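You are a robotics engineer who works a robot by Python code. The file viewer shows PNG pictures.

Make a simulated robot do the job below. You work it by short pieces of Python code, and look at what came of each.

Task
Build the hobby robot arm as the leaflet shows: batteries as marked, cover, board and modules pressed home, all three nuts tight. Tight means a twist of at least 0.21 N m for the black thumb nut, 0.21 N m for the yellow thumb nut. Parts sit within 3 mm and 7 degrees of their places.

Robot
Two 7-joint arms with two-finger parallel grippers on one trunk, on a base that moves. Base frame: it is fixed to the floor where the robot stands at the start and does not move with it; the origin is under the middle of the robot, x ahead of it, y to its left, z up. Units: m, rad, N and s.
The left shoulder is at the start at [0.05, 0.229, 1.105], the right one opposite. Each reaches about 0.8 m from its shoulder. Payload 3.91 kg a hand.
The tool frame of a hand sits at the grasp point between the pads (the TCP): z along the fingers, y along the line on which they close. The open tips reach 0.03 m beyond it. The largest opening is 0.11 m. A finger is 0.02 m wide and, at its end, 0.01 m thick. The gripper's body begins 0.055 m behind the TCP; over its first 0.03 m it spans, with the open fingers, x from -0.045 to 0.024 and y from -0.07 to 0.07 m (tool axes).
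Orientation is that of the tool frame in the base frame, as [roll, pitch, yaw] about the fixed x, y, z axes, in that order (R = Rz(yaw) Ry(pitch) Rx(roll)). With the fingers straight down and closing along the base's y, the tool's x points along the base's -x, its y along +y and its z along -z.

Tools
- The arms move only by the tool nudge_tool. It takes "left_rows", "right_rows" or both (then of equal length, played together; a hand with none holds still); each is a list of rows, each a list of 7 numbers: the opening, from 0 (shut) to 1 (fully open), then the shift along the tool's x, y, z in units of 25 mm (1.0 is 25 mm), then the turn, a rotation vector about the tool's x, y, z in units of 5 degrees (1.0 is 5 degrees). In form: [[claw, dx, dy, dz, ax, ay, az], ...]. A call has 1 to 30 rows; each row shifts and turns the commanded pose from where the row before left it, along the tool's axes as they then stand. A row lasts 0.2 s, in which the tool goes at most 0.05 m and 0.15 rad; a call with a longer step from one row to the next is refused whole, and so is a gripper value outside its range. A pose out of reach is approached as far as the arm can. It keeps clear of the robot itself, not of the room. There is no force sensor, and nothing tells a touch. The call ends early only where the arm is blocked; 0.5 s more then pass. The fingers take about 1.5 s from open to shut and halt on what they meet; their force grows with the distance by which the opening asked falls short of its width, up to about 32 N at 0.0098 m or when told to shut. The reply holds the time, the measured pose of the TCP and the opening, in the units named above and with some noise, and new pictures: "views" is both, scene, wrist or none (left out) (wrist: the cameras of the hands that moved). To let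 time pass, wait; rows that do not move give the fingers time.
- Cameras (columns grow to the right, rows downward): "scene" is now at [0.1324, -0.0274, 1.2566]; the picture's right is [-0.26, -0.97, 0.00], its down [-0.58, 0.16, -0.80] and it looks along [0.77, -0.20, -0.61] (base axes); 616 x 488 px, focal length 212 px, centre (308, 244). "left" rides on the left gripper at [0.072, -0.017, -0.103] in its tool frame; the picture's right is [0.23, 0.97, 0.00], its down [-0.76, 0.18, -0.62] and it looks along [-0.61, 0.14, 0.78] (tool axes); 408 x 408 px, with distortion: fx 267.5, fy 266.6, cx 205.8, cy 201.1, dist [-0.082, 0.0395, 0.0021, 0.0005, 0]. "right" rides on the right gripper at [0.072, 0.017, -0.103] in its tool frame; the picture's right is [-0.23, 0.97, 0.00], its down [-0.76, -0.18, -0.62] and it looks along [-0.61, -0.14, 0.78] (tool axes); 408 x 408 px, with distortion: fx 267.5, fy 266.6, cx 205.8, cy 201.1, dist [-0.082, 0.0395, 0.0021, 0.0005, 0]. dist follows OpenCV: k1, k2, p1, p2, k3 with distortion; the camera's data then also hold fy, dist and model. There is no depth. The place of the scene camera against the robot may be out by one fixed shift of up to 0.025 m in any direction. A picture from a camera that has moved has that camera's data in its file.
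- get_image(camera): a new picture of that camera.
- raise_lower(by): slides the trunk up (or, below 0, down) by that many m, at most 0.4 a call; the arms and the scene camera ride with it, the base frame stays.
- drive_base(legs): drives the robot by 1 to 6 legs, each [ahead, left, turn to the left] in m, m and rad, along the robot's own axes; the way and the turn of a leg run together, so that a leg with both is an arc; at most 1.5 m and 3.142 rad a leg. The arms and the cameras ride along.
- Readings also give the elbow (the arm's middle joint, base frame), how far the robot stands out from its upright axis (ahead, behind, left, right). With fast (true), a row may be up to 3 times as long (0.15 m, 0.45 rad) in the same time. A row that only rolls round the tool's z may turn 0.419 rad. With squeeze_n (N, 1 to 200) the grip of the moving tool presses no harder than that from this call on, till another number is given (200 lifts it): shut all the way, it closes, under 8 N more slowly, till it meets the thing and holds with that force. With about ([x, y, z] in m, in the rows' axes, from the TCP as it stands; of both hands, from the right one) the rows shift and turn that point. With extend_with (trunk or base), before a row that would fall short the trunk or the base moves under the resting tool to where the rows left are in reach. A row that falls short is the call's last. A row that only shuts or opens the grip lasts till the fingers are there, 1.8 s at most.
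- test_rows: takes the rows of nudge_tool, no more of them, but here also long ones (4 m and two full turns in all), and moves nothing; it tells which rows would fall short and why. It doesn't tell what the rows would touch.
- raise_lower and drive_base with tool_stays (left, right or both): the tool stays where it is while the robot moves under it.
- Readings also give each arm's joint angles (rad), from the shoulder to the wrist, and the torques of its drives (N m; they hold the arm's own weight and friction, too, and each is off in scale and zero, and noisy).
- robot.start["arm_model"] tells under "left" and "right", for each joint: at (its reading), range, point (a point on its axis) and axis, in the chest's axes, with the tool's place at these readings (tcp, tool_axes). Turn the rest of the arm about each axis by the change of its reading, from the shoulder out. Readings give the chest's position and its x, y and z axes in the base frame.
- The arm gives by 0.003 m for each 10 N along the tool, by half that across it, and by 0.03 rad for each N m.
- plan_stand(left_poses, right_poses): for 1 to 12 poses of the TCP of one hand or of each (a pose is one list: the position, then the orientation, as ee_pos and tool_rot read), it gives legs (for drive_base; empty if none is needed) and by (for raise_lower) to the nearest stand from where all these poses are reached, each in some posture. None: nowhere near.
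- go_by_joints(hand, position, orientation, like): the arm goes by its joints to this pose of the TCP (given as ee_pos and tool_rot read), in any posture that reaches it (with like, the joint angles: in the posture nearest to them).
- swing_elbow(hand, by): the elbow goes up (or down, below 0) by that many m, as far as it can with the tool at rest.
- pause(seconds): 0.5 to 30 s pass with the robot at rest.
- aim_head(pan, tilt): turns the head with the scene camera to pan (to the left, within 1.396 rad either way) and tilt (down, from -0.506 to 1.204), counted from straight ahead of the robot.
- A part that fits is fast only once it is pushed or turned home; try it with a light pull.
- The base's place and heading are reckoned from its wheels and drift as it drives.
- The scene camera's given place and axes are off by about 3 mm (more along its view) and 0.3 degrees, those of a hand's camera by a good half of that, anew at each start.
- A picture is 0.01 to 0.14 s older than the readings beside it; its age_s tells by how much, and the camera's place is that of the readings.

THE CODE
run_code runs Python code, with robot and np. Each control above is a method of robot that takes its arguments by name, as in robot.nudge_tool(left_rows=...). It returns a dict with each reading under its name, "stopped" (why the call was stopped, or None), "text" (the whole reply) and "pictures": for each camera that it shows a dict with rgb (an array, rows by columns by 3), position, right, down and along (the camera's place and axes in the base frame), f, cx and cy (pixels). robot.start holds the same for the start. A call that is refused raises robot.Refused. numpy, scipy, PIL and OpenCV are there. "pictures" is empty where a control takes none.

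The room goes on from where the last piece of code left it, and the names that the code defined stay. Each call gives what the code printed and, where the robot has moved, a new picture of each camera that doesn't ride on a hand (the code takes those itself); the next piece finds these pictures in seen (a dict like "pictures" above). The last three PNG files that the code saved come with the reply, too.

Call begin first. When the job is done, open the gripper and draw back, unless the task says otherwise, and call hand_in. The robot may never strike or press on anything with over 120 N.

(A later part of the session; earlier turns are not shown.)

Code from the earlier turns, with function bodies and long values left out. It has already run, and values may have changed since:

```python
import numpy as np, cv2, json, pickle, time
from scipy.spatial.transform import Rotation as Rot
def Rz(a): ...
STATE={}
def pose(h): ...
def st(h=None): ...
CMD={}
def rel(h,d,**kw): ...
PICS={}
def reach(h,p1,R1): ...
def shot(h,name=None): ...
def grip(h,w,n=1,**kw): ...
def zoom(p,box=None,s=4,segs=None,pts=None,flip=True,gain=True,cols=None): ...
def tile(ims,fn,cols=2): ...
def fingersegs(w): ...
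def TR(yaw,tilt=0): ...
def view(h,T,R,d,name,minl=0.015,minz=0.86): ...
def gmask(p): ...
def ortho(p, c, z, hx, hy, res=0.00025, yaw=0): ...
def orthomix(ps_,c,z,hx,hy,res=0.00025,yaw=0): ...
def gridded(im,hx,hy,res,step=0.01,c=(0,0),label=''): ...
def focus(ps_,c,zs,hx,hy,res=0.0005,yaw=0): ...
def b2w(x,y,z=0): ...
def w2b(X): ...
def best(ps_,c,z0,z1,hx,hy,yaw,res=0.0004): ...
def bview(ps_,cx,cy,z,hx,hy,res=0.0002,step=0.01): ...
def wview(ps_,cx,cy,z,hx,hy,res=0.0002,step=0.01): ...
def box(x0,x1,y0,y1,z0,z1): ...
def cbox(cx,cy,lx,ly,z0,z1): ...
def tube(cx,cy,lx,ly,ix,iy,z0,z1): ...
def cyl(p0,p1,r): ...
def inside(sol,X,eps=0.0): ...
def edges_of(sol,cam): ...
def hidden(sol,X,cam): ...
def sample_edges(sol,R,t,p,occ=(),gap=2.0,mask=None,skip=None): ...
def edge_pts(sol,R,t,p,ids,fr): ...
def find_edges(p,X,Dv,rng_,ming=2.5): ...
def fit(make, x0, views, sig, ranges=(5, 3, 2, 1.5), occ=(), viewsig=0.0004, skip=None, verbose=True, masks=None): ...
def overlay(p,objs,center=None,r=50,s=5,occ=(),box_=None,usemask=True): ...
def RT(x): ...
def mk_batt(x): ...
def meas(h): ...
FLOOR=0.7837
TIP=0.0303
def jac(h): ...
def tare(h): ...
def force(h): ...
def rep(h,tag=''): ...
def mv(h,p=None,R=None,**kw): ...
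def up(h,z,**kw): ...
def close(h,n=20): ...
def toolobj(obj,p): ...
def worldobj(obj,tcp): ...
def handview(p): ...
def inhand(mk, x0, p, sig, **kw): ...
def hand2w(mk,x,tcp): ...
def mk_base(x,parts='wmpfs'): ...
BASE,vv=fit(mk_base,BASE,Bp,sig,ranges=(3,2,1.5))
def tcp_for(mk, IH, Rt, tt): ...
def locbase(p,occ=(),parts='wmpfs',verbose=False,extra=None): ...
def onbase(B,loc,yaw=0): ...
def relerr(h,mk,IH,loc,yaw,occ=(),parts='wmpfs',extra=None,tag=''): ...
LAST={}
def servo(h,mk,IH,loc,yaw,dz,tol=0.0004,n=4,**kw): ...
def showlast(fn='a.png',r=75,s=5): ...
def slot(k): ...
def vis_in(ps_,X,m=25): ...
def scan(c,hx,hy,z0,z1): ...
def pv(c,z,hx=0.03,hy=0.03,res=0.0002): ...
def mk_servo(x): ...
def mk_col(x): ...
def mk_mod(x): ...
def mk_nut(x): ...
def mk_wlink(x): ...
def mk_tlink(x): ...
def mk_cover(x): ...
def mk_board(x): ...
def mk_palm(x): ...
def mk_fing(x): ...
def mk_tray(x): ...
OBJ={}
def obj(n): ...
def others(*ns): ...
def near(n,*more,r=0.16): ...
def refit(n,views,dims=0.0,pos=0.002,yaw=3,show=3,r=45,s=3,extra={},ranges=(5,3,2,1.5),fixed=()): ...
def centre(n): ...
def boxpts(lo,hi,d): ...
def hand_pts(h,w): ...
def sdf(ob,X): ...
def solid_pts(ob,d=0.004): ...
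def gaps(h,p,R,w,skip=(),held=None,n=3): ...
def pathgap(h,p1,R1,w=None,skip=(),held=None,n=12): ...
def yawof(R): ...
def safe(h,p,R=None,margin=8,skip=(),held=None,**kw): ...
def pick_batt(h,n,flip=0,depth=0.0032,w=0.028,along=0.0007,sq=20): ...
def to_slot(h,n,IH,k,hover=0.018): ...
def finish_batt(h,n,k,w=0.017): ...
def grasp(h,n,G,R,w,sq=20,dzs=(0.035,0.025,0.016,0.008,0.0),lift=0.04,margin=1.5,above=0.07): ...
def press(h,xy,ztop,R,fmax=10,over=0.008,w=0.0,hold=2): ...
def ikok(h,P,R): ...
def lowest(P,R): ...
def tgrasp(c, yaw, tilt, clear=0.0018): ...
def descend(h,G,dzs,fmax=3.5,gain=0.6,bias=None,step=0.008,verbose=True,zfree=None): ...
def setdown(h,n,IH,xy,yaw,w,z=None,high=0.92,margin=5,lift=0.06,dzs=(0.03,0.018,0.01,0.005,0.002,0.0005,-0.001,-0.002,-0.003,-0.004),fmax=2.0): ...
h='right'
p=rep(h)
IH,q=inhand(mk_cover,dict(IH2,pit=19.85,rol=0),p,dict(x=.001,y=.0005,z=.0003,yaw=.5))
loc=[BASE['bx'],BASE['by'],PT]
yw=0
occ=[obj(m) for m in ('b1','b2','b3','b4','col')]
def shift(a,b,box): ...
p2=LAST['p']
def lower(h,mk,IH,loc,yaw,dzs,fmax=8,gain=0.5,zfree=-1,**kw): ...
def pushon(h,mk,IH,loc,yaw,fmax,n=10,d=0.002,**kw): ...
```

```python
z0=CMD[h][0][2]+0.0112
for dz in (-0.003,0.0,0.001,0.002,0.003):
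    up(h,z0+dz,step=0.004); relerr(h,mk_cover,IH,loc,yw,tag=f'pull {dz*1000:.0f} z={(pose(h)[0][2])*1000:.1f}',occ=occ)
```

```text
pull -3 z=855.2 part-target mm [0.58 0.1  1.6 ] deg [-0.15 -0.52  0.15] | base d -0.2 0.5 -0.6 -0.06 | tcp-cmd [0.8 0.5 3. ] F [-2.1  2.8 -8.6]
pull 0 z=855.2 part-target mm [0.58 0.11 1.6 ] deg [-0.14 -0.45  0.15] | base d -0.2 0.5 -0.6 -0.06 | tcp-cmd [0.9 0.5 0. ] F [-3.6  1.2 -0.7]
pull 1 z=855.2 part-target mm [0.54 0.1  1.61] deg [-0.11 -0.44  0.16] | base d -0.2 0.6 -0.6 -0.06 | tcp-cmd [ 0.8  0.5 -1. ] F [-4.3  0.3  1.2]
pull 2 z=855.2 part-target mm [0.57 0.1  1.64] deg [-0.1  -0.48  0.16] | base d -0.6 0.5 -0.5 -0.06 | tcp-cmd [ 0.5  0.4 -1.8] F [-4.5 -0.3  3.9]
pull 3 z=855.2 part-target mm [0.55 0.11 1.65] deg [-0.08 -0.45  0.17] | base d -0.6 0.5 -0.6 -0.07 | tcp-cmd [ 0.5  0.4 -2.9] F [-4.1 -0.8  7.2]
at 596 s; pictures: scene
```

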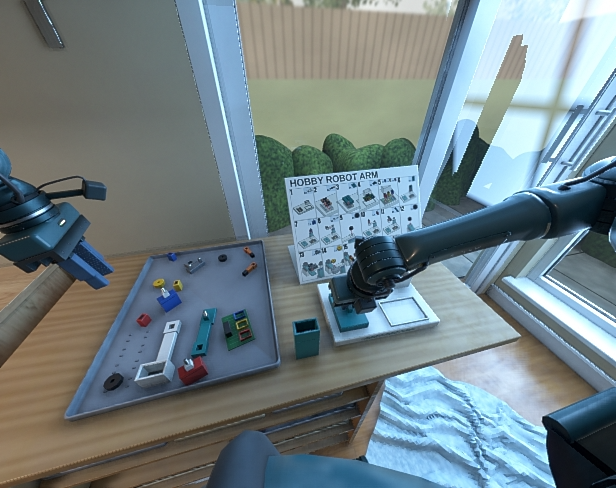

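```python
up(h,z0); grip(h,0.03,2); up(h,0.90,step=0.012); grip(h,0.11)
Rt,tt=onbase(BASE,[BASE['bx'],BASE['by'],0.804]); OBJ['cover'][1].update(x=tt[0],y=tt[1],z=tt[2],yaw=BASE['yaw'])
for n in ('b1','b2','b3','b4'): OBJ.pop(n)
vs=[]
safe(h,[0.66,-0.44,0.93],TR(-250,0)); vs.append(rep(h))
safe(h,[0.66,-0.40,0.94],TR(-100,-5)); vs.append(rep(h))
safe(h,[0.66,-0.40,0.90],TR(-10,-10)); vs.append(rep(h))
tile(refit('cover',vs,r=100,s=2.5,show=3,ranges=(3,2,1.5),extra=dict(z=0.002)),'a.png',3); print(tt)
```

```text
right tcp [ 660.8 -440.6  929.6] err [ 0.8 -0.6 -0.4] rot [-0.03  0.2   0.12] open 110.1 F [-0.7  0.1  1.9]
 right tcp [ 659.5 -400.5  938.3] err [-0.5 -0.5 -1.7] rot [0.11 0.02 0.18] open 110.1 F [-0.6  0.2  4.3]
 right tcp [ 660.8 -399.9  898.2] err [ 0.8  0.1 -1.8] rot [-0.09  0.2   0.18] open 110.1 F [-0.8 -0.1  0.9]
cover 3 fit n=881 med|r|=0.31 px  x=680.41(0.24), y=-384.25(0.24), yaw=-3.64(0.10), z=803.88(0.30)
[ 0.6807 -0.3843  0.804 ]
at 612 s; pictures: scene, a.png
```

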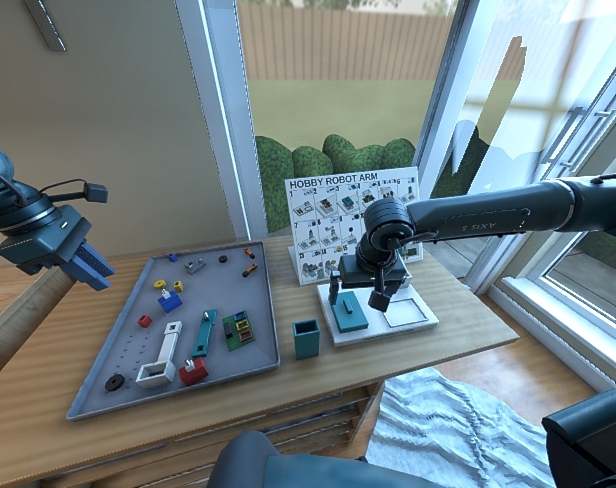

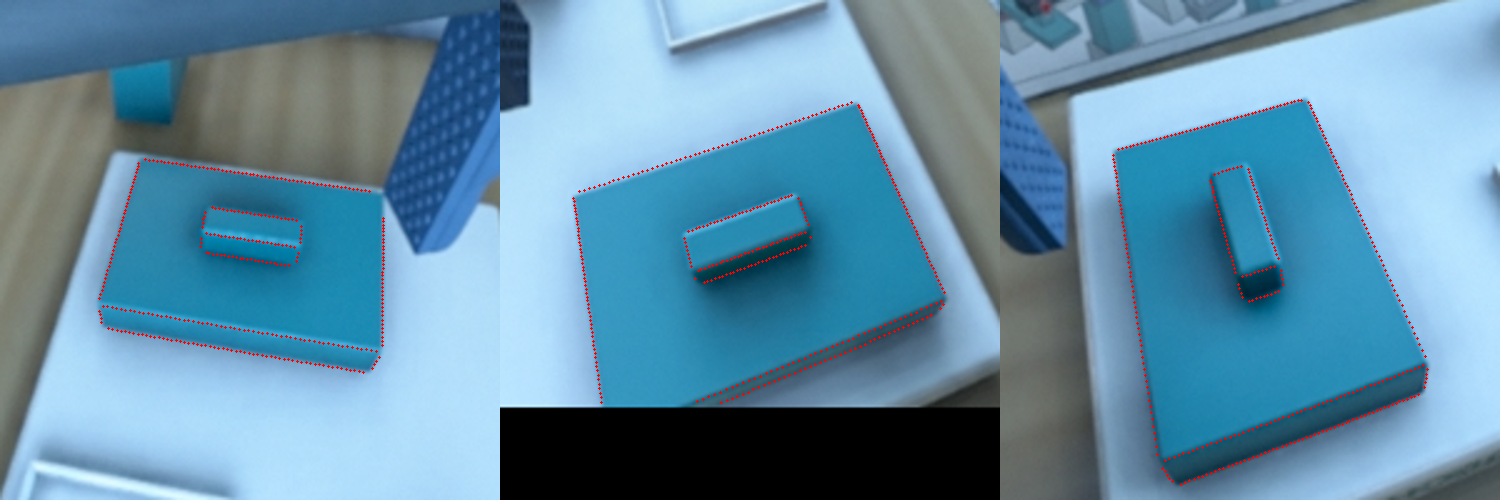

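```python
x=OBJ['board'][1]; up(h,0.97)
safe(h,[0.72,-0.25,0.97],TR(-120))
vs=[]
safe(h,[0.725,-0.125,0.92],TR(-190)); vs.append(rep(h))
safe(h,[0.715,-0.115,0.90],TR(x['yaw'])); vs.append(rep(h)); st(h)
ims=refit('board',vs+[PICS['A2'],PICS['A1'],PICS['A3'],PICS['A4']],dims=0.0007,r=90,s=3.3,show=2,ranges=(3,2,1.5),extra=dict(t=0.0003)); tile(ims,'a.png')
x=OBJ['board'][1]; G=np.array([x['x'],x['y'],FLOOR+x['h']+0.0025+TIP])+Rz(x['yaw'])@[x['kc']-0.0005,0,0]; print(gaps(h,G,TR(x['yaw']),0.045))
```

```text
right tcp [ 725.1 -125.   916. ] err [ 0.1  0.  -4. ] rot [-0.27  0.37 -0.03] open 110.1 F [ 0.7 -2.7  7.6]
 right tcp [ 714.7 -114.9  896.7] err [-0.3  0.1 -3.3] rot [-0.32  0.28  0.19] open 110.1 F [ 1.5 -2.3  6.9]
right pos [0.7153, -0.1154, 0.8974] rot [179.7  -0.3 -77.4] open 0.1101 q [1.85, -0.086, -2.005, 1.339, -1.166, 1.218, 2.639]
board 6 fit n=3007 med|r|=0.25 px  x=716.32(0.17), y=-122.95(0.17), yaw=102.28(0.06), lx=58.47(0.14), ly=89.10(0.16), h=4.26(0.25), kc=19.63(0.09), kx=12.56(0.14), ky=31.04(0.20), kh=22.06(0.28), sc=-13.95(0.07), sp=28.90(0.05), sx=27.87(0.11), sy=19.30(0.08), t=2.37(0.05), sh=11.65(0.24)
[('board', 2.5), ('floor', 6.8), ('tlink', 20.6)]
at 623 s; pictures: scene, a.png
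```

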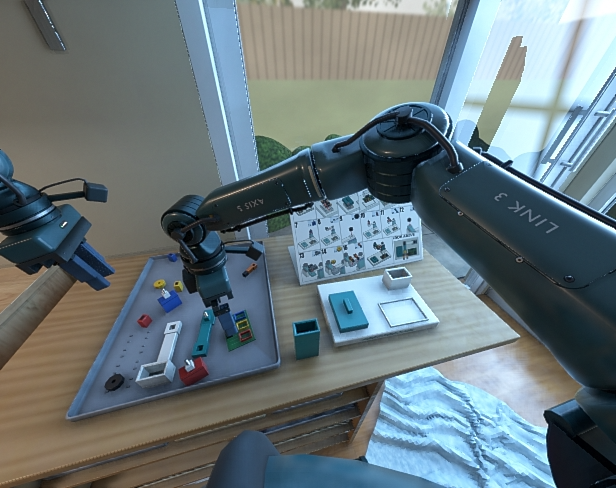

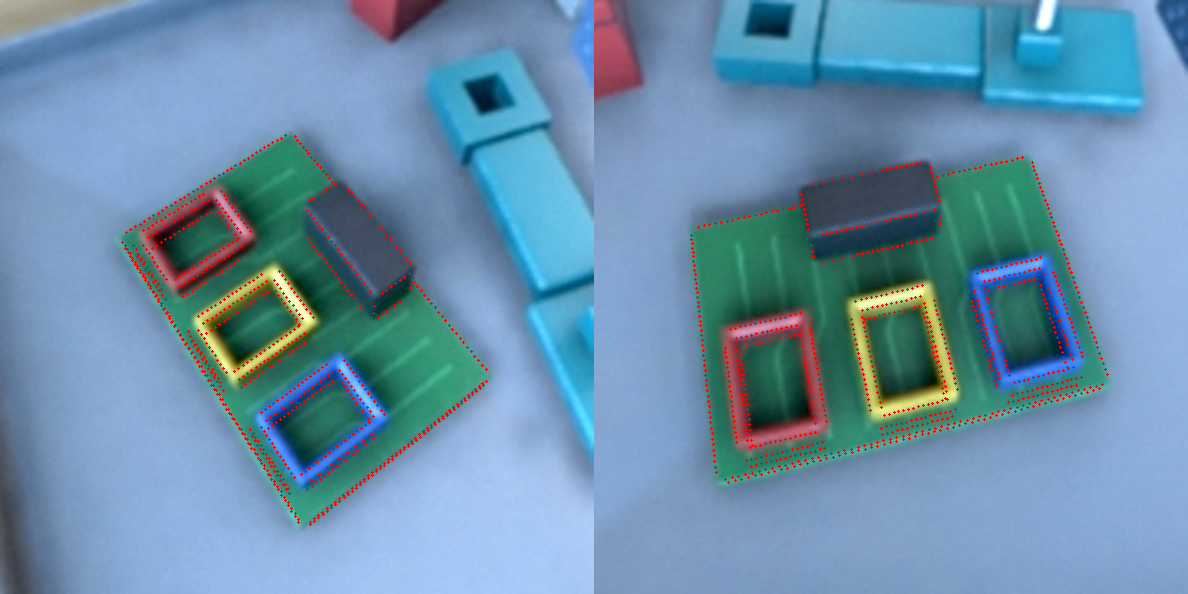

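```python
x=OBJ['board'][1]; c=np.array([x['x'],x['y'],0])+Rz(x['yaw'])@[-0.0007,0,0]
x.update(x=c[0],y=c[1],lx=.060,h=.003,kc=.0203,sc=-.0120,sx=.0253)
VB=vs+[PICS['A2'],PICS['A1'],PICS['A3'],PICS['A4']]
ims=refit('board',VB,dims=0.0005,r=90,s=3.3,show=2,ranges=(2,1.5,1.5),extra=dict(t=0.0003))
x=OBJ['board'][1]
def lview(ps_,x,z,hx,hy,res=0.00017,cx=0,cy=0):
    c=np.array([x['x'],x['y'],0])+Rz(x['yaw'])@[cx,cy,0]
    return gridded(orthomix(ps_,c,z,hx,hy,res,x['yaw']),hx,hy,res,0.01,(cx,cy),f'z={z:.4f}')
tile(ims+[lview(VB,x,FLOOR+x['h'],0.036,0.05),lview(VB,x,FLOOR+x['sh']-0.0005,0.036,0.05)],'a.png')
```

```text
board 6 fit n=3086 med|r|=0.26 px  x=716.46(0.17), y=-123.57(0.17), yaw=102.29(0.06), lx=59.81(0.13), ly=89.21(0.15), h=3.93(0.23), kc=20.29(0.09), kx=12.59(0.14), ky=31.02(0.19), kh=21.87(0.25), sc=-12.14(0.07), sp=28.92(0.05), sx=25.46(0.09), sy=19.20(0.09), t=2.31(0.05), sh=11.45(0.21)
at 623 s; pictures: a.png
```

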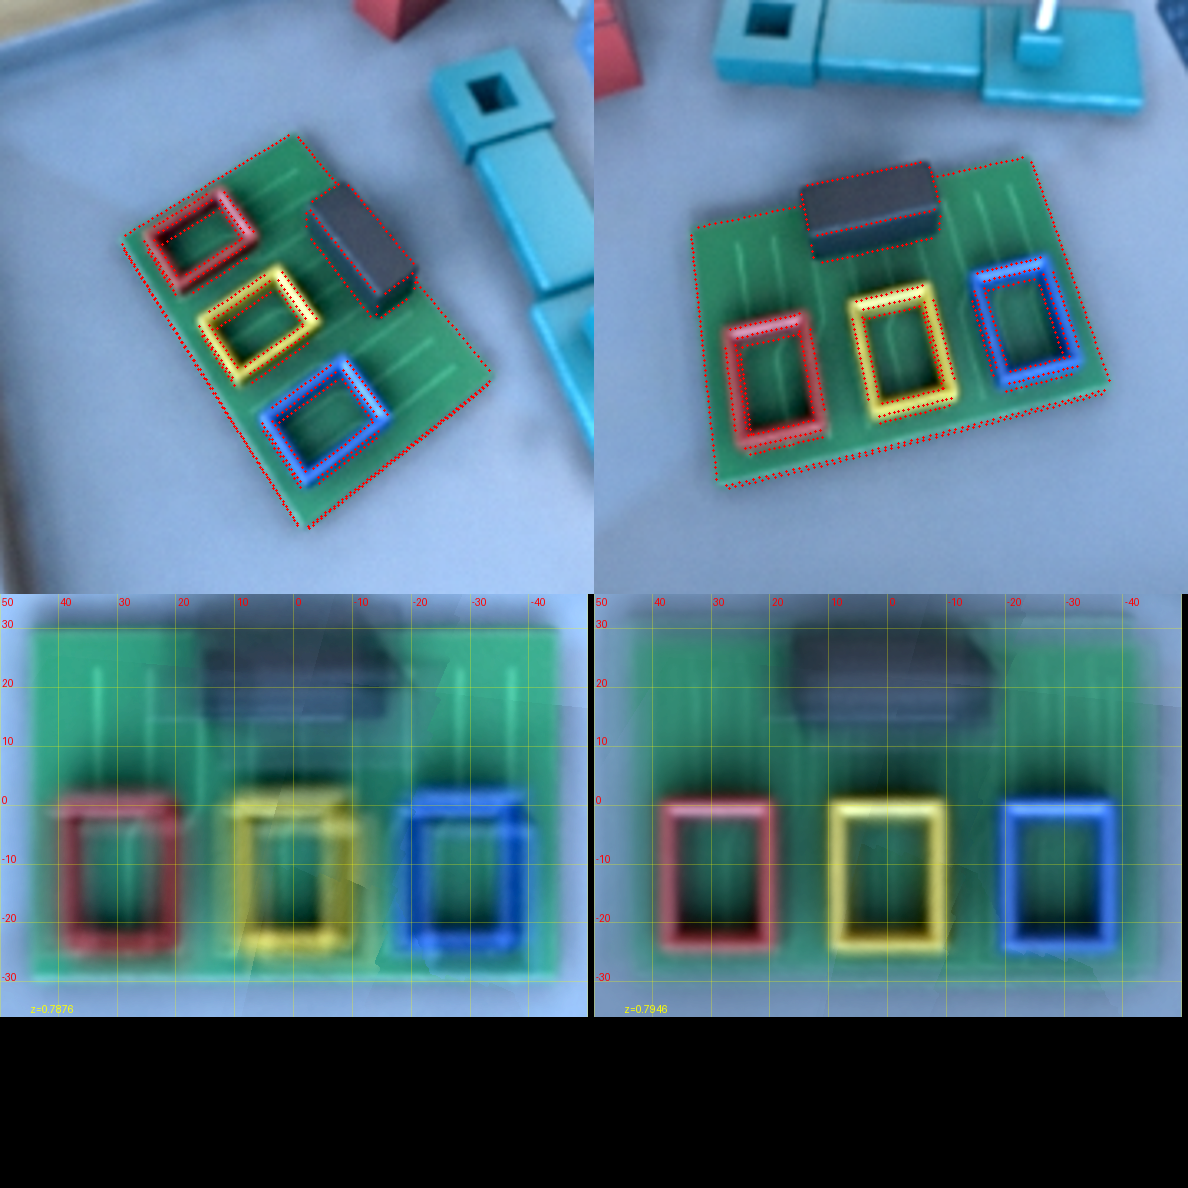

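```python
x=OBJ['board'][1]; G=np.array([x['x'],x['y'],FLOOR+x['h']+0.0025+TIP])+Rz(x['yaw'])@[x['kc']-0.0005,0,0]
IH=grasp(h,'board',G,TR(x['yaw']),0.045,sq=30,dzs=(0.035,0.022,0.01,0.0),above=0.05,lift=0.03); p=rep(h)
IH2,q=inhand(mk_board,dict(IH,y=0),p,dict(x=.001,y=.0005,z=.0003,yaw=.5,pit=1,rol=.5),ranges=(3,2,1.5))
IH,q=inhand(mk_board,dict(IH2,pit=0,rol=0,z=IH['z']),p,dict(x=.001,y=.0005,z=.0003,yaw=.5),ranges=(2,1.5))
tile([overlay(q,[mk_board(IH)],box_=(60,20,350,250),s=4)],'a.png',1)
```

```text
gaps [('board', 2.5), ('floor', 6.4), ('tlink', 20.6), ('rservo', 34.5)]
dz=35.0 off [-0.6  0.2 -3.3] lag 0.0 F [0. 0. 0.]
dz=22.0 off [-0.2  1.3 -1.6] lag -0.3 F [ 0.6  0.6 -1.2]
dz=10.0 off [ 0.6 -0.1  0.2] lag 0.7 F [ 0.3  0.3 -1.2]
dz=0.0 off [-0.7 -0.9 -0.4] lag -0.0 F [ 0.   1.  -1.9]
closed 0.0309
expected in hand [-18.9  -1.  -36.4] [-0.3 -0.2 -0.2]
 right tcp [ 712.9 -103.7  849.9] err [ 0.6  1.4 -3.5] rot [-0.28  0.27  0.28] open 30.9 F [-0.2 -0.5  0.6]
fit n=844 med|r|=0.28 px  x=-18.64(0.06), y=-0.01(0.04), z=-36.67(0.13), yaw=-0.00(0.08), pit=-0.38(0.32), rol=-0.22(0.18)
fit n=849 med|r|=0.30 px  x=-18.69(0.05), y=-0.01(0.04), z=-36.68(0.12), yaw=0.05(0.07)
at 630 s; pictures: scene, a.png
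```

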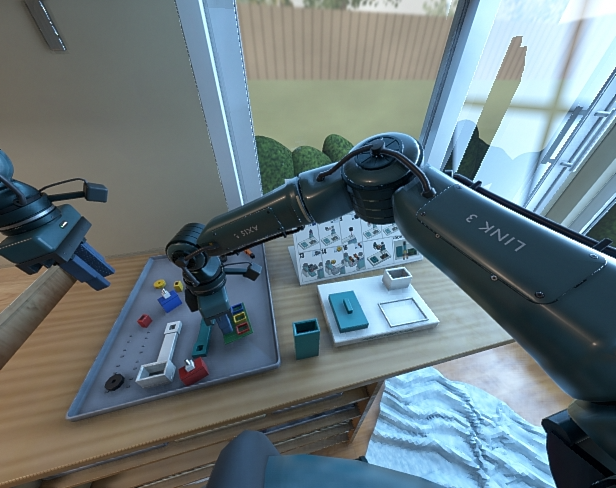

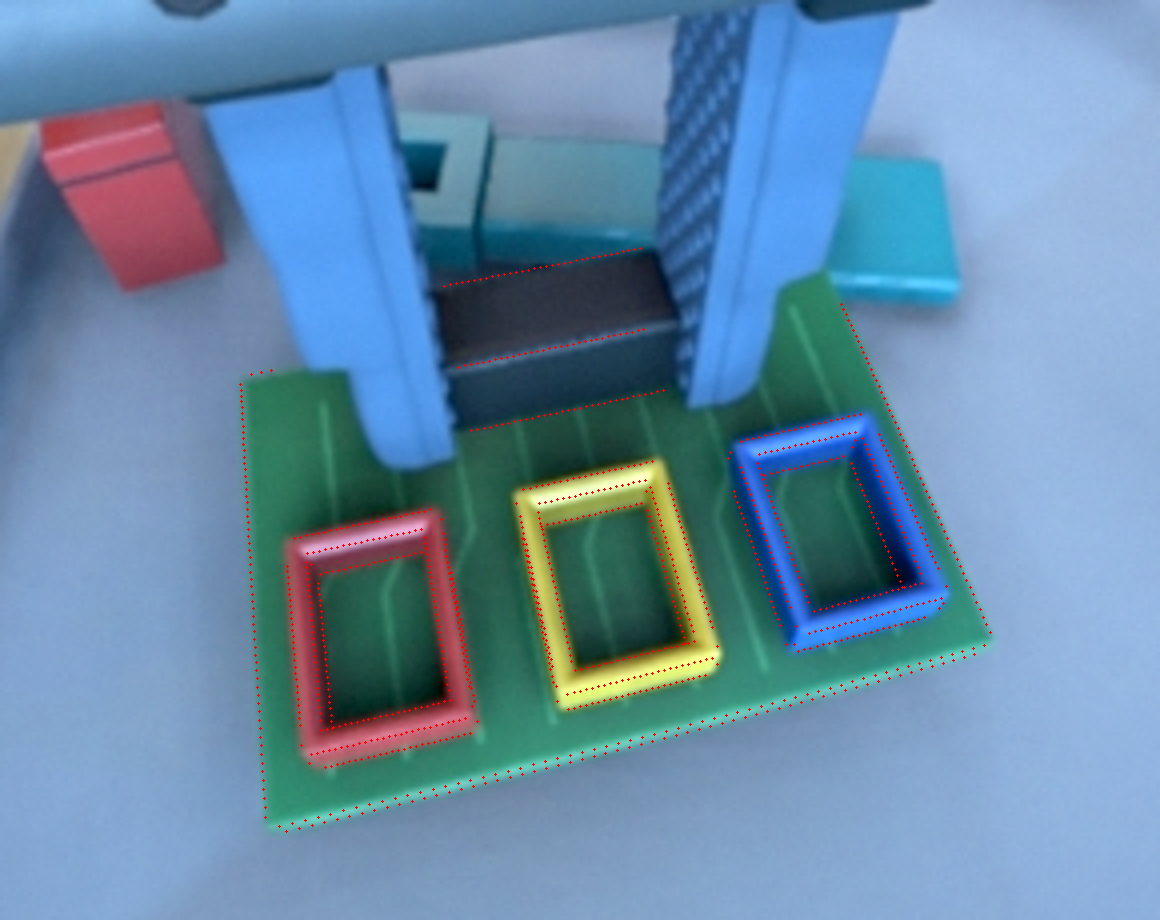

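```python
def inbase(n):
    # solids of a seated part in the base plate's axes (its yaw is a multiple of 90 degrees)
    sol,R,t=obj(n); Rb,tb=RT(BASE); Rr=np.round(Rb.T@R); tr=Rb.T@(t-tb); out=[]
    for s in sol:
        a,b=Rr@s[1]+tr,Rr@s[2]+tr
        out.append(('b',np.minimum(a,b),np.maximum(a,b)) if s[0]=='b' else ('c',a,b,s[3]))
    return out
EXTRA=inbase('cover'); KW=dict(parts='fs',extra=EXTRA,occ=[obj('col')])
OBJ['base']=(lambda x:mk_base(x,'fs'),BASE)
loc=[BASE['fx'],BASE['fy'],0.804]; yw=0
Rt,tt=onbase(BASE,loc,yw); P,R=tcp_for(mk_board,IH,Rt,tt); held=(mk_board,IH); up(h,0.97)
safe(h,[0.71,-0.32,0.97],TR(-130),skip=('board',),held=held)
safe(h,[P[0],P[1],0.95],R,skip=('board',),held=held); st(h)
for dz in (0.05,0.028,0.014):
    mv(h,P+[0,0,dz]); relerr(h,mk_board,IH,loc,yw,**KW)
print(gaps(h,P,R,0.04,skip=('board',)))
tile([overlay(LAST['p'],[LAST['held'],LAST['base']],box_=(0,0,408,250),s=3)],'a.png',1)
```

```text
right pos [0.6662, -0.5142, 0.9477] rot [-179.7    0.   176.2] open 0.0309 q [1.796, 1.234, -1.745, 2.023, -1.491, 1.576, -2.293]
 part-target mm [ 1.27  0.63 47.6 ] deg [-0.4   0.1   0.24] | base d 0.8 1.0 -0.5 -0.01 | tcp-cmd [ 2.1  1.9 -2.9] F [ 0.2  3.7 -5.3]
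 part-target mm [ 0.5   0.46 25.41] deg [-0.39  0.06  0.34] | base d -0.0 0.1 -0.4 -0.03 | tcp-cmd [ 0.5  0.9 -3. ] F [-0.9  3.6 -4.4]
 part-target mm [ 0.91 -0.05 12.4 ] deg [-0.36  0.08  0.37] | base d -0.7 0.2 -0.5 -0.08 | tcp-cmd [ 0.2  0.5 -2.1] F [-0.4  3.2 -5.1]
[('base', 1.9), ('floor', 26.7), ('cover', 62.8)]
at 643 s; pictures: scene, a.png
```

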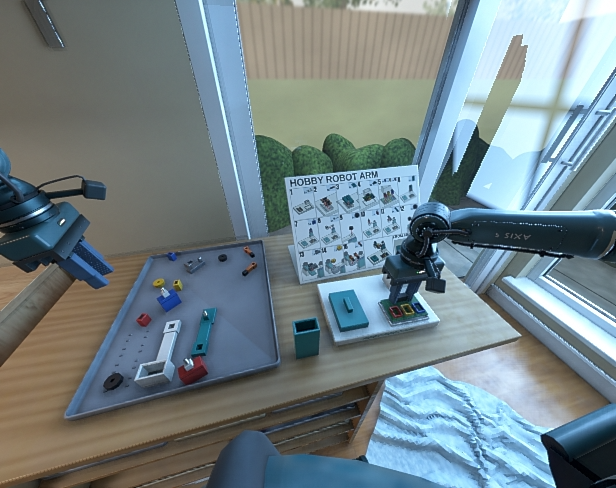

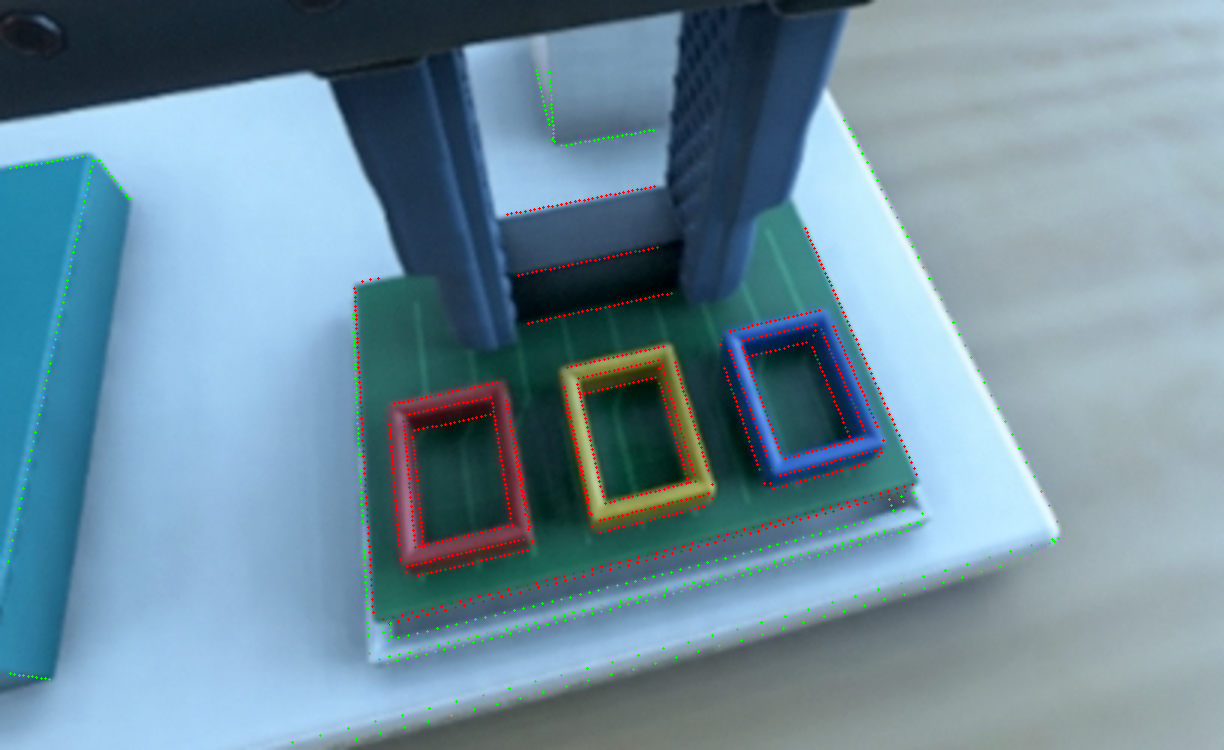

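```python
def level(h,gain=0.9,axes=(1,1,1)):
    a=np.radians(LAST['a'])*gain*np.array(axes); dR=Rot.from_rotvec(-a).as_matrix(); c=LAST['held'][2]-LAST['p']['tcp'][0]
    mv(h,CMD[h][0]+c-dR@c,dR@CMD[h][1],hold=2)
level(h)
e=lower(h,mk_board,IH,loc,yw,[0.010,0.008,0.006,0.004,0.002,0.0,-0.002],fmax=5,**KW)
tile([overlay(LAST['p'],[LAST['held'],LAST['base']],box_=(0,0,408,250),s=3)],'a.png',1)
```

```text
part-target mm [ 0.91 -0.45 11.96] deg [ 0.12  0.   -0.17] | base d -0.5 0.2 -0.3 -0.13 | tcp-cmd [ 0.3 -0.  -2.3] F [-0.9  3.9 -4.1]
dz=10.0 part-target mm [ 0.85 -0.42 10.84] deg [ 0.11  0.05 -0.18] | base d -0.7 0.3 -0.6 -0.12 | tcp-cmd [ 0.6 -0.2 -1.9] F [ 0.8 -0.3 -1.3]
dz=8.0 part-target mm [-0.28 -0.67  8.18] deg [ 0.13 -0.04 -0.24] | base d -0.2 0.0 -0.1 -0.08 | tcp-cmd [ 0.2 -0.9 -2. ] F [-0.4 -0.4  0.2]
dz=6.0 part-target mm [-0.41  0.    6.76] deg [ 0.1   0.03 -0.2 ] | base d -0.2 0.3 -0.4 -0.08 | tcp-cmd [ 0.1 -0.3 -1.7] F [ 0.6  0.2 -0.8]
dz=4.0 part-target mm [0.55 0.58 5.12] deg [ 0.18  0.1  -0.09] | base d -0.7 0.8 -0.6 -0.04 | tcp-cmd [ 0.5  0.7 -1.6] F [ 0.1  0.9 -2.4]
dz=2.0 part-target mm [-0.02  0.08  4.59] deg [ 0.4   0.23 -0.05] | base d 0.0 0.4 -0.6 -0.06 | tcp-cmd [ 0.9 -0.  -0.2] F [-0.7  1.5 -3.9]
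dz=0.0 part-target mm [ 0.27  0.86 -1.25] deg [ 0.16  0.25 -0.2 ] | base d 0.0 -0.1 0.5 -0.06 | tcp-cmd [ 1.3  0.4 -2.9] F [-0.8  1.1  0. ]
dz=-2.0 part-target mm [ 0.28  0.83 -1.31] deg [ 0.15  0.25 -0.2 ] | base d 0.0 -0.1 0.5 -0.06 | tcp-cmd [ 1.5  0.8 -0.9] F [-0.2  0.4 -2.1]
at 648 s; pictures: scene, a.png
```

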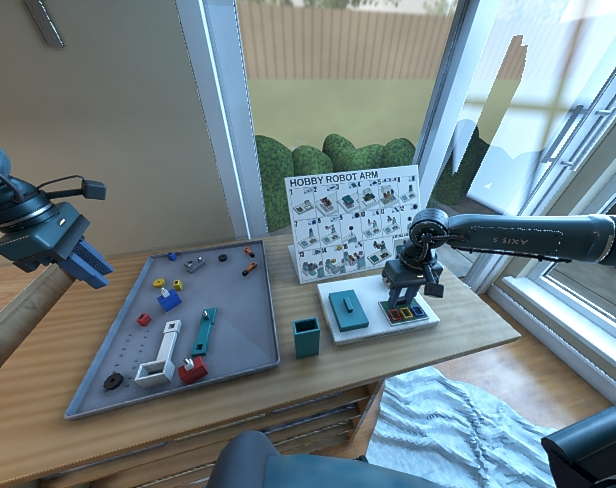

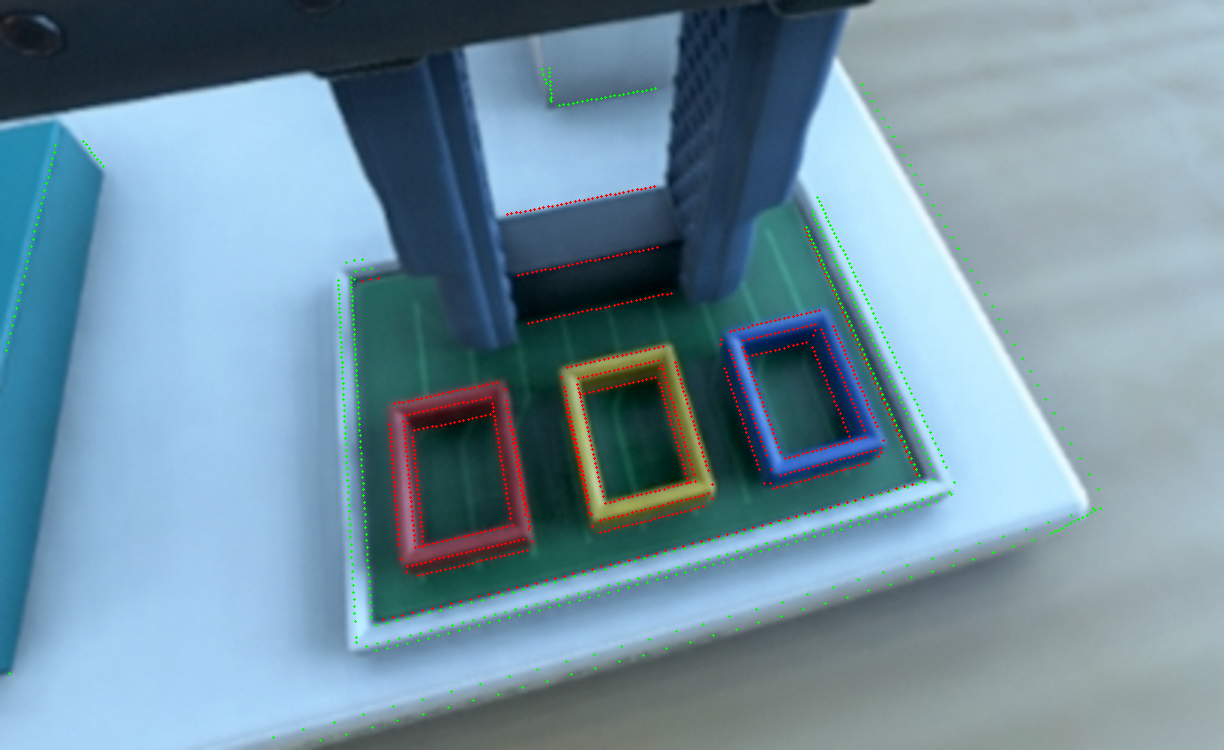

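```python
def home(h,fmax=20,pull=0.0025,d=0.002,n=14):
    for i in range(n):
        rel(h,[0,0,-d],quiet=True,hold=1); p=shot(h); F=force(h); print(f'push cmd {CMD[h][0][2]*1000:.1f} z {p["tcp"][0][2]*1000:.1f} F {F.round(1)}')
        if -F[2]>fmax or STATE.get('bad'): break
    z0=p['tcp'][0][2]; LAST['ph']=p
    up(h,z0-0.002,step=0.004)
    for k in range(8):
        rel(h,[0,0,0.001],quiet=True,hold=1); p=shot(h); F=force(h); print(f'pull cmd {CMD[h][0][2]*1000:.1f} z {p["tcp"][0][2]*1000:.1f} F {F.round(1)}')
        if F[2]>3.5 or p['tcp'][0][2]-z0>0.002: break
    fast=p['tcp'][0][2]-z0<0.0015 and F[2]>3; print('FAST' if fast else 'LOOSE')
    if fast: rel(h,[0,0,-0.0017],quiet=True,hold=1)
    else: up(h,z0-0.001,step=0.004)
    return fast
home(h,20)
```

```text
push cmd 838.7 z 839.8 F [-1.3  2.  -6.7]
push cmd 836.7 z 839.8 F [ -0.9   0.4 -10.4]
push cmd 834.7 z 839.8 F [  1.9   3.8 -17. ]
push cmd 832.7 z 840.8 F [  1.7   3.6 -18.9]
push cmd 830.7 z 840.8 F [  2.8   4.5 -22.7]
pull cmd 839.8 z 839.8 F [-1.4  1.5 -4.1]
pull cmd 840.8 z 839.8 F [-2.2  1.2 -2. ]
pull cmd 841.8 z 839.8 F [-2.6  0.9  0.2]
pull cmd 842.8 z 839.8 F [-3.3  0.7  2.3]
pull cmd 843.8 z 839.8 F [-1.8 -0.5  5.4]
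FAST
at 654 s; pictures: scene
```

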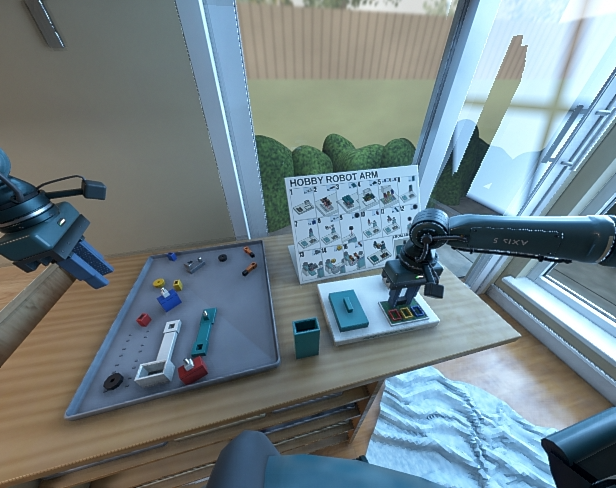

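```python
grip(h,0.045,2); up(h,0.89,step=0.012); grip(h,0.11); vs=[rep(h)]
Rt,tt=onbase(BASE,[BASE['fx'],BASE['fy'],0.8037]); OBJ['board'][1].update(x=tt[0],y=tt[1],z=tt[2],yaw=BASE['yaw'])
safe(h,[0.65,-0.51,0.91],TR(-90,0)); vs.append(rep(h))
safe(h,[0.64,-0.52,0.91],TR(-200,10)); vs.append(rep(h))
ims=refit('board',vs,r=90,s=2.5,show=3,ranges=(3,2,1.5),extra=dict(z=0.002)); print(tt); tile(ims,'a.png',3)
safe(h,[0.66,-0.52,0.96],TR(-60,0))
h='left'; grip(h,0.06)
for yaw in (146,155,165,175,184):
    for tilt in (35,40,45,50,55):
        P,R=tgrasp(centre('bmod')+[0,0,0.002],yaw,tilt,clear=0.006); ok,q=ikok(h,P,R)
        if ok and q[3]>0.25: print(yaw,tilt,q.round(2),gaps(h,P,R,0.04)); break
```

```text
right tcp [ 665.7 -515.3  889.1] err [ 0.4  0.7 -0.9] rot [-0.18  0.02  0.13] open 110.2 F [ 0.7 -0.7 -0.6]
 right tcp [ 650.2 -509.3  908.1] err [ 0.2  0.7 -1.9] rot [-0.06 -0.05  0.19] open 110.2 F [ 0.3 -0.6 -0.7]
 right tcp [ 639.8 -519.3  908.7] err [-0.2  0.7 -1.3] rot [-0.19  0.27  0.01] open 110.2 F [ 1.2 -0.8 -3.4]
board 3 fit n=1946 med|r|=0.44 px  x=647.62(0.23), y=-515.05(0.24), yaw=-3.85(0.07), z=805.11(0.30)
[ 0.6477 -0.5146  0.8037]
146 55 [ 1.24  0.43 -1.5   0.36 -0.65  0.66 -1.27] [('tray', 0.8), ('floor', 6.0), ('bmod', 10.0)]
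155 40 [ 1.36  0.34 -1.77  0.33 -0.92  0.7  -0.72] [('tray', 1.3), ('floor', 6.0), ('bmod', 9.0)]
165 35 [ 1.4   0.3  -1.91  0.34 -1.05  0.7  -0.35] [('tray', 3.0), ('floor', 6.0), ('bmod', 8.3)]
175 35 [ 1.47  0.31 -2.1   0.48 -1.14  0.62  0.05] [('floor', 6.0), ('tray', 6.4), ('bmod', 7.9)]
184 35 [ 1.46  0.3  -2.03  0.52 -1.42  0.66  0.39] [('floor', 6.0), ('tray', 6.2), ('bmod', 7.8)]
at 671 s; pictures: scene, a.png
```

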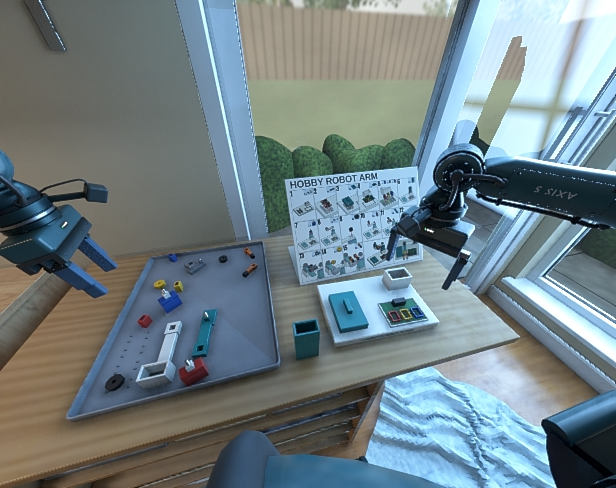

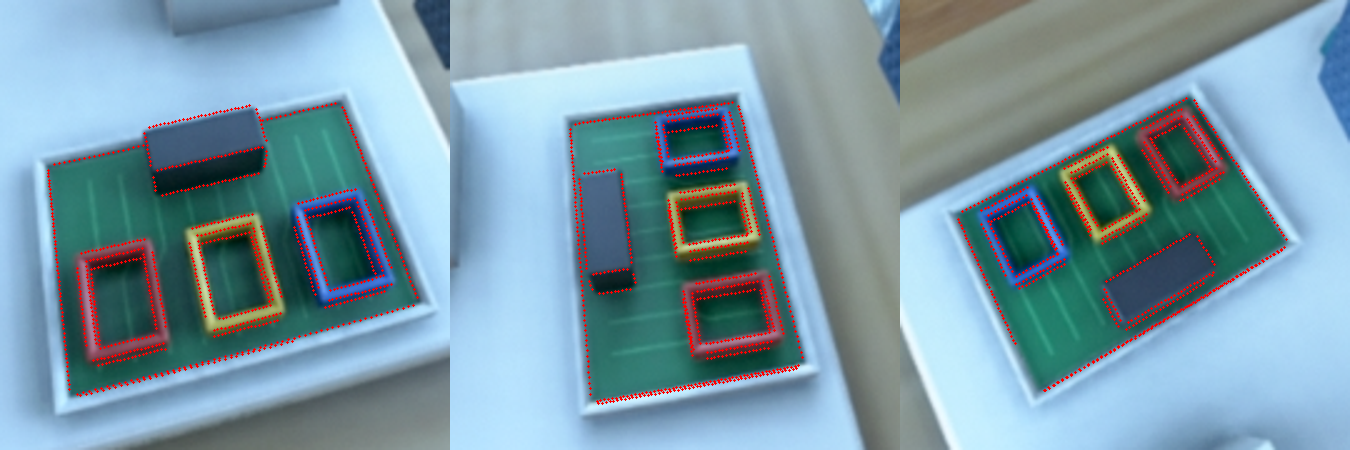

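```python
VBd=vs
xb,_=fit(mk_board,dict(OBJ['board'][1],z=0.8037),vs,dict(x=.001,y=.001,z=.002,yaw=.3),skip=lambda X:(np.abs(X[:,0])>0.0285)|(np.abs(X[:,1])>0.042),ranges=(2.5,1.5,1.5),occ=[obj('base')])
print(best(vs,(xb['x']-0.012,xb['y']),0.81,0.82,0.014,0.04,0))
OBJ['board']=(mk_board,xb)
safe(h,[0.86,0.08,0.96],TR(160,25))
safe(h,[0.965,0.095,0.885],TR(165,40)); pa=rep(h)
safe(h,[0.985,0.095,0.85],TR(160,42)); pb=rep(h)
OBJ['bmod'][1].update(lx=.0197,ly=.0139,h=.0246)
ims=refit('bmod',[pa,pb,PICS['T5'],PICS['T6']],r=50,s=5,show=0)
tile([overlay(p,[obj('bmod'),obj('tray')],r=50,s=5,center=centre('bmod')) for p in LAST['vv'][:2]],'a.png')
```

```text
fit n=1277 med|r|=0.29 px  x=647.57(0.23), y=-515.23(0.23), z=803.97(0.34), yaw=-3.89(0.08)
(0.8154, 0.9)
 left tcp [966.9  96.6 885.6] err [1.9 1.6 0.6] rot [-0.09 -0.11  0.4 ] open 59.9 F [ 3.   0.2 -0.6]
 left tcp [986.2  97.8 852.2] err [1.2 2.8 2.2] rot [-0.08 -0.14  0.13] open 59.9 F [ 1.  -0.1 -0.1]
bmod 4 fit n=169 med|r|=0.27 px  x=1028.04(0.29), y=83.01(0.27), yaw=56.66(0.99)
at 676 s; pictures: scene, a.png
```

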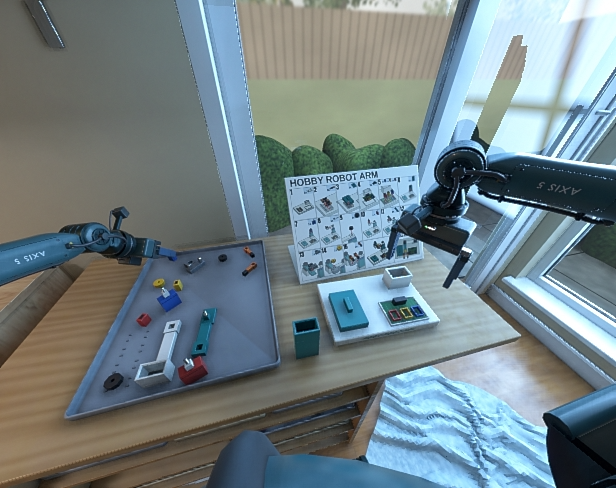

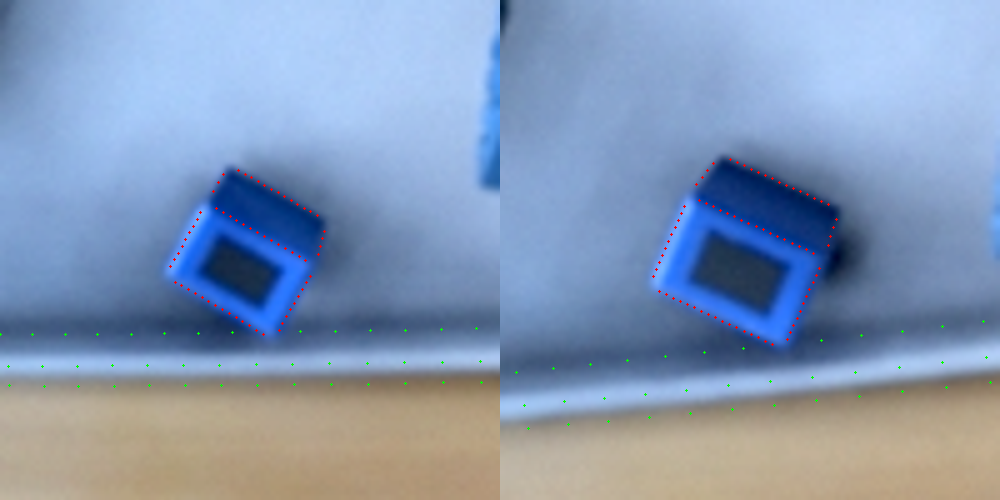

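```python
c=centre('bmod')+[0,0,0.003]+Rz(155)@[0.002,0,0]
P,R=tgrasp(c,155,43,clear=0.0065); print(P,gaps(h,P,R,0.031),reach(h,P,R),ikok(h,P,R))
IH=grasp(h,'bmod',P,R,0.031,sq=15,above=0.04,dzs=(0.03,0.02,0.01,0.0),lift=0.04); p=rep(h); st(h)
tile([overlay(LAST['pp'][-1],[obj('bmod')],r=50,s=5,center=centre('bmod')),overlay(handview(p),[mk_mod(IH)],r=50,s=5)],'a.png')
```

```text
[1.0092 0.0918 0.8192] [('bmod', 4.7), ('tray', 5.4), ('floor', 6.5)] True (True, array([ 1.399 ,  0.4376, -1.8857,  0.5189, -0.8373,  0.5809, -0.6783]))
gaps [('bmod', 4.7), ('tray', 5.4), ('floor', 6.5), ('palm', 27.4)]
dz=30.0 off [1.  1.3 1.2] lag 0.0 F [0. 0. 0.]
dz=20.0 off [ 0.2  1.  -0.2] lag -0.6 F [ 0.2  0.3 -0. ]
dz=10.0 off [0.7 0.6 0.2] lag 0.1 F [ 1.1  0.6 -0.6]
dz=0.0 off [0.4 1.  0.7] lag 0.5 F [-0.8  0.2  0.9]
closed 0.0193
expected in hand [  9.5   1.1 -40.8] [ 42.6   5.9 -96.1]
 left tcp [1009.3   92.5  861.1] err [1.1 2.4 2.6] rot [ 0.23 -0.02  0.14] open 19.3 F [-0.1  0.3  0.7]
left pos [1.0089, 0.0922, 0.8614] rot [-179.6  -43.   -25. ] open 0.0193 q [1.445, 0.517, -1.737, 0.663, -1.133, 0.642, -0.483]
at 684 s; pictures: scene, a.png
```

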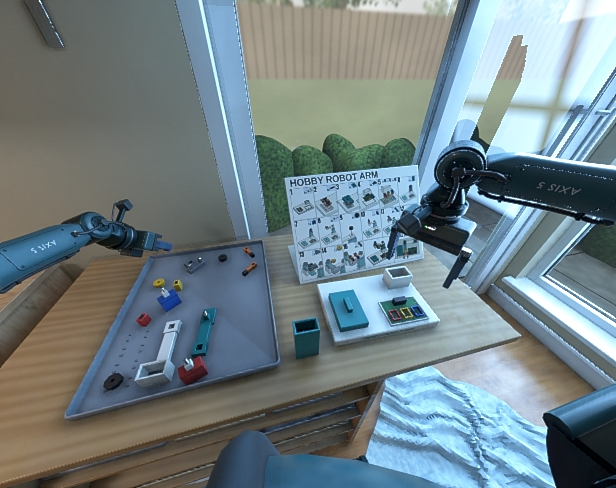

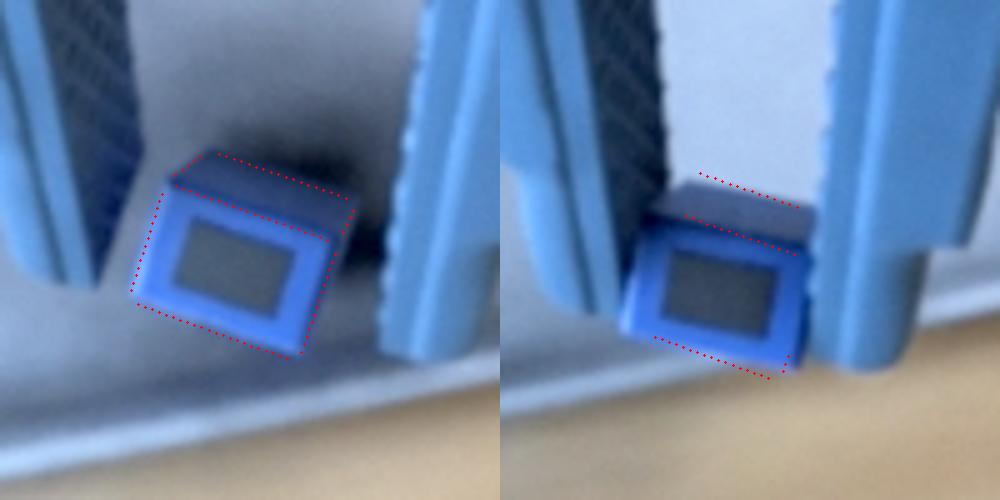

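```python
IH,q=inhand(mk_mod,dict(IH,y=0,yaw=-90,rol=43,pit=0),p,dict(x=.001,y=.0003,z=.0005,rol=1.5),ranges=(4,2,1.5))
ims=[overlay(q,[mk_mod(IH)],r=50,s=4)]
p=setdown(h,'bmod',IH,(0.80,-0.155),65,0.032,high=0.93)
ims+=refit('bmod',[p],r=50,s=4,show=1)
def look(h,n,yaw,tilt=0,dz=0.075,w=0.06):
    c=centre(n); R=TR(yaw,tilt); grip(h,w); safe(h,c-R@[0,0,dz],R); return shot(h)
up(h,0.93); x=OBJ['ymod'][1]
safe(h,[0.84,0.0,0.93],TR(150,10))
pa=look(h,'ymod',x['yaw']+180,0,0.11)
ims+=refit('ymod',[pa,PICS['T5'],PICS['T8']],r=50,s=4,show=1); tile(ims,'a.png',3)
x=OBJ['ymod'][1]; G=np.array([x['x'],x['y'],FLOOR+0.010+TIP]); print(gaps(h,G,TR(x['yaw']+180),0.028),reach(h,G,TR(x['yaw']+180)))
```

```text
fit n=37 med|r|=0.21 px  x=9.47(0.36), y=-0.00(0.30), z=-40.79(0.47), rol=42.19(0.58)
gaps [('floor', 0.0), ('tlink', 15.5), ('tray', 27.3), ('rservo', 67.9)]
dz=30.0 off [ 0.9 -0.3  0.6] lag 0.0 F [0. 0. 0.]
dz=18.0 off [1.9 0.1 1.4] lag 1.0 F [-1.  -0.4  0.6]
dz=10.0 off [ 0.9 -0.2  1.7] lag 1.3 F [ 0.3 -1.  -0.4]
dz=5.0 off [-0.2  0.2  0.4] lag 0.3 F [ 1.  -1.6 -0.8]
dz=2.0 off [-0.8  0.1 -0.2] lag -0.3 F [ 0.5 -1.5 -1.6]
dz=0.5 off [ 1.2  0.8 -0. ] lag -0.0 F [ 0.2 -1.3 -0.7]
dz=-1.0 off [1.1 1.1 0.8] lag 0.8 F [-0.4 -0.3 -2.1]
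dz=-2.0 off [0.7 0.4 2.2] lag 2.2 F [-1.  -0.2 -4. ]
CONTACT
set down at [ 0.8009 -0.1547  0.7841]
bmod 1 fit n=47 med|r|=0.36 px  x=801.03(0.44), y=-156.21(0.46), yaw=65.05(1.71)
ymod 3 fit n=169 med|r|=0.17 px  x=885.53(0.28), y=36.47(0.26), yaw=2.92(0.87)
[('ymod', 7.0), ('floor', 10.0), ('bservo', 25.2)] True
at 701 s; pictures: scene, a.png
```

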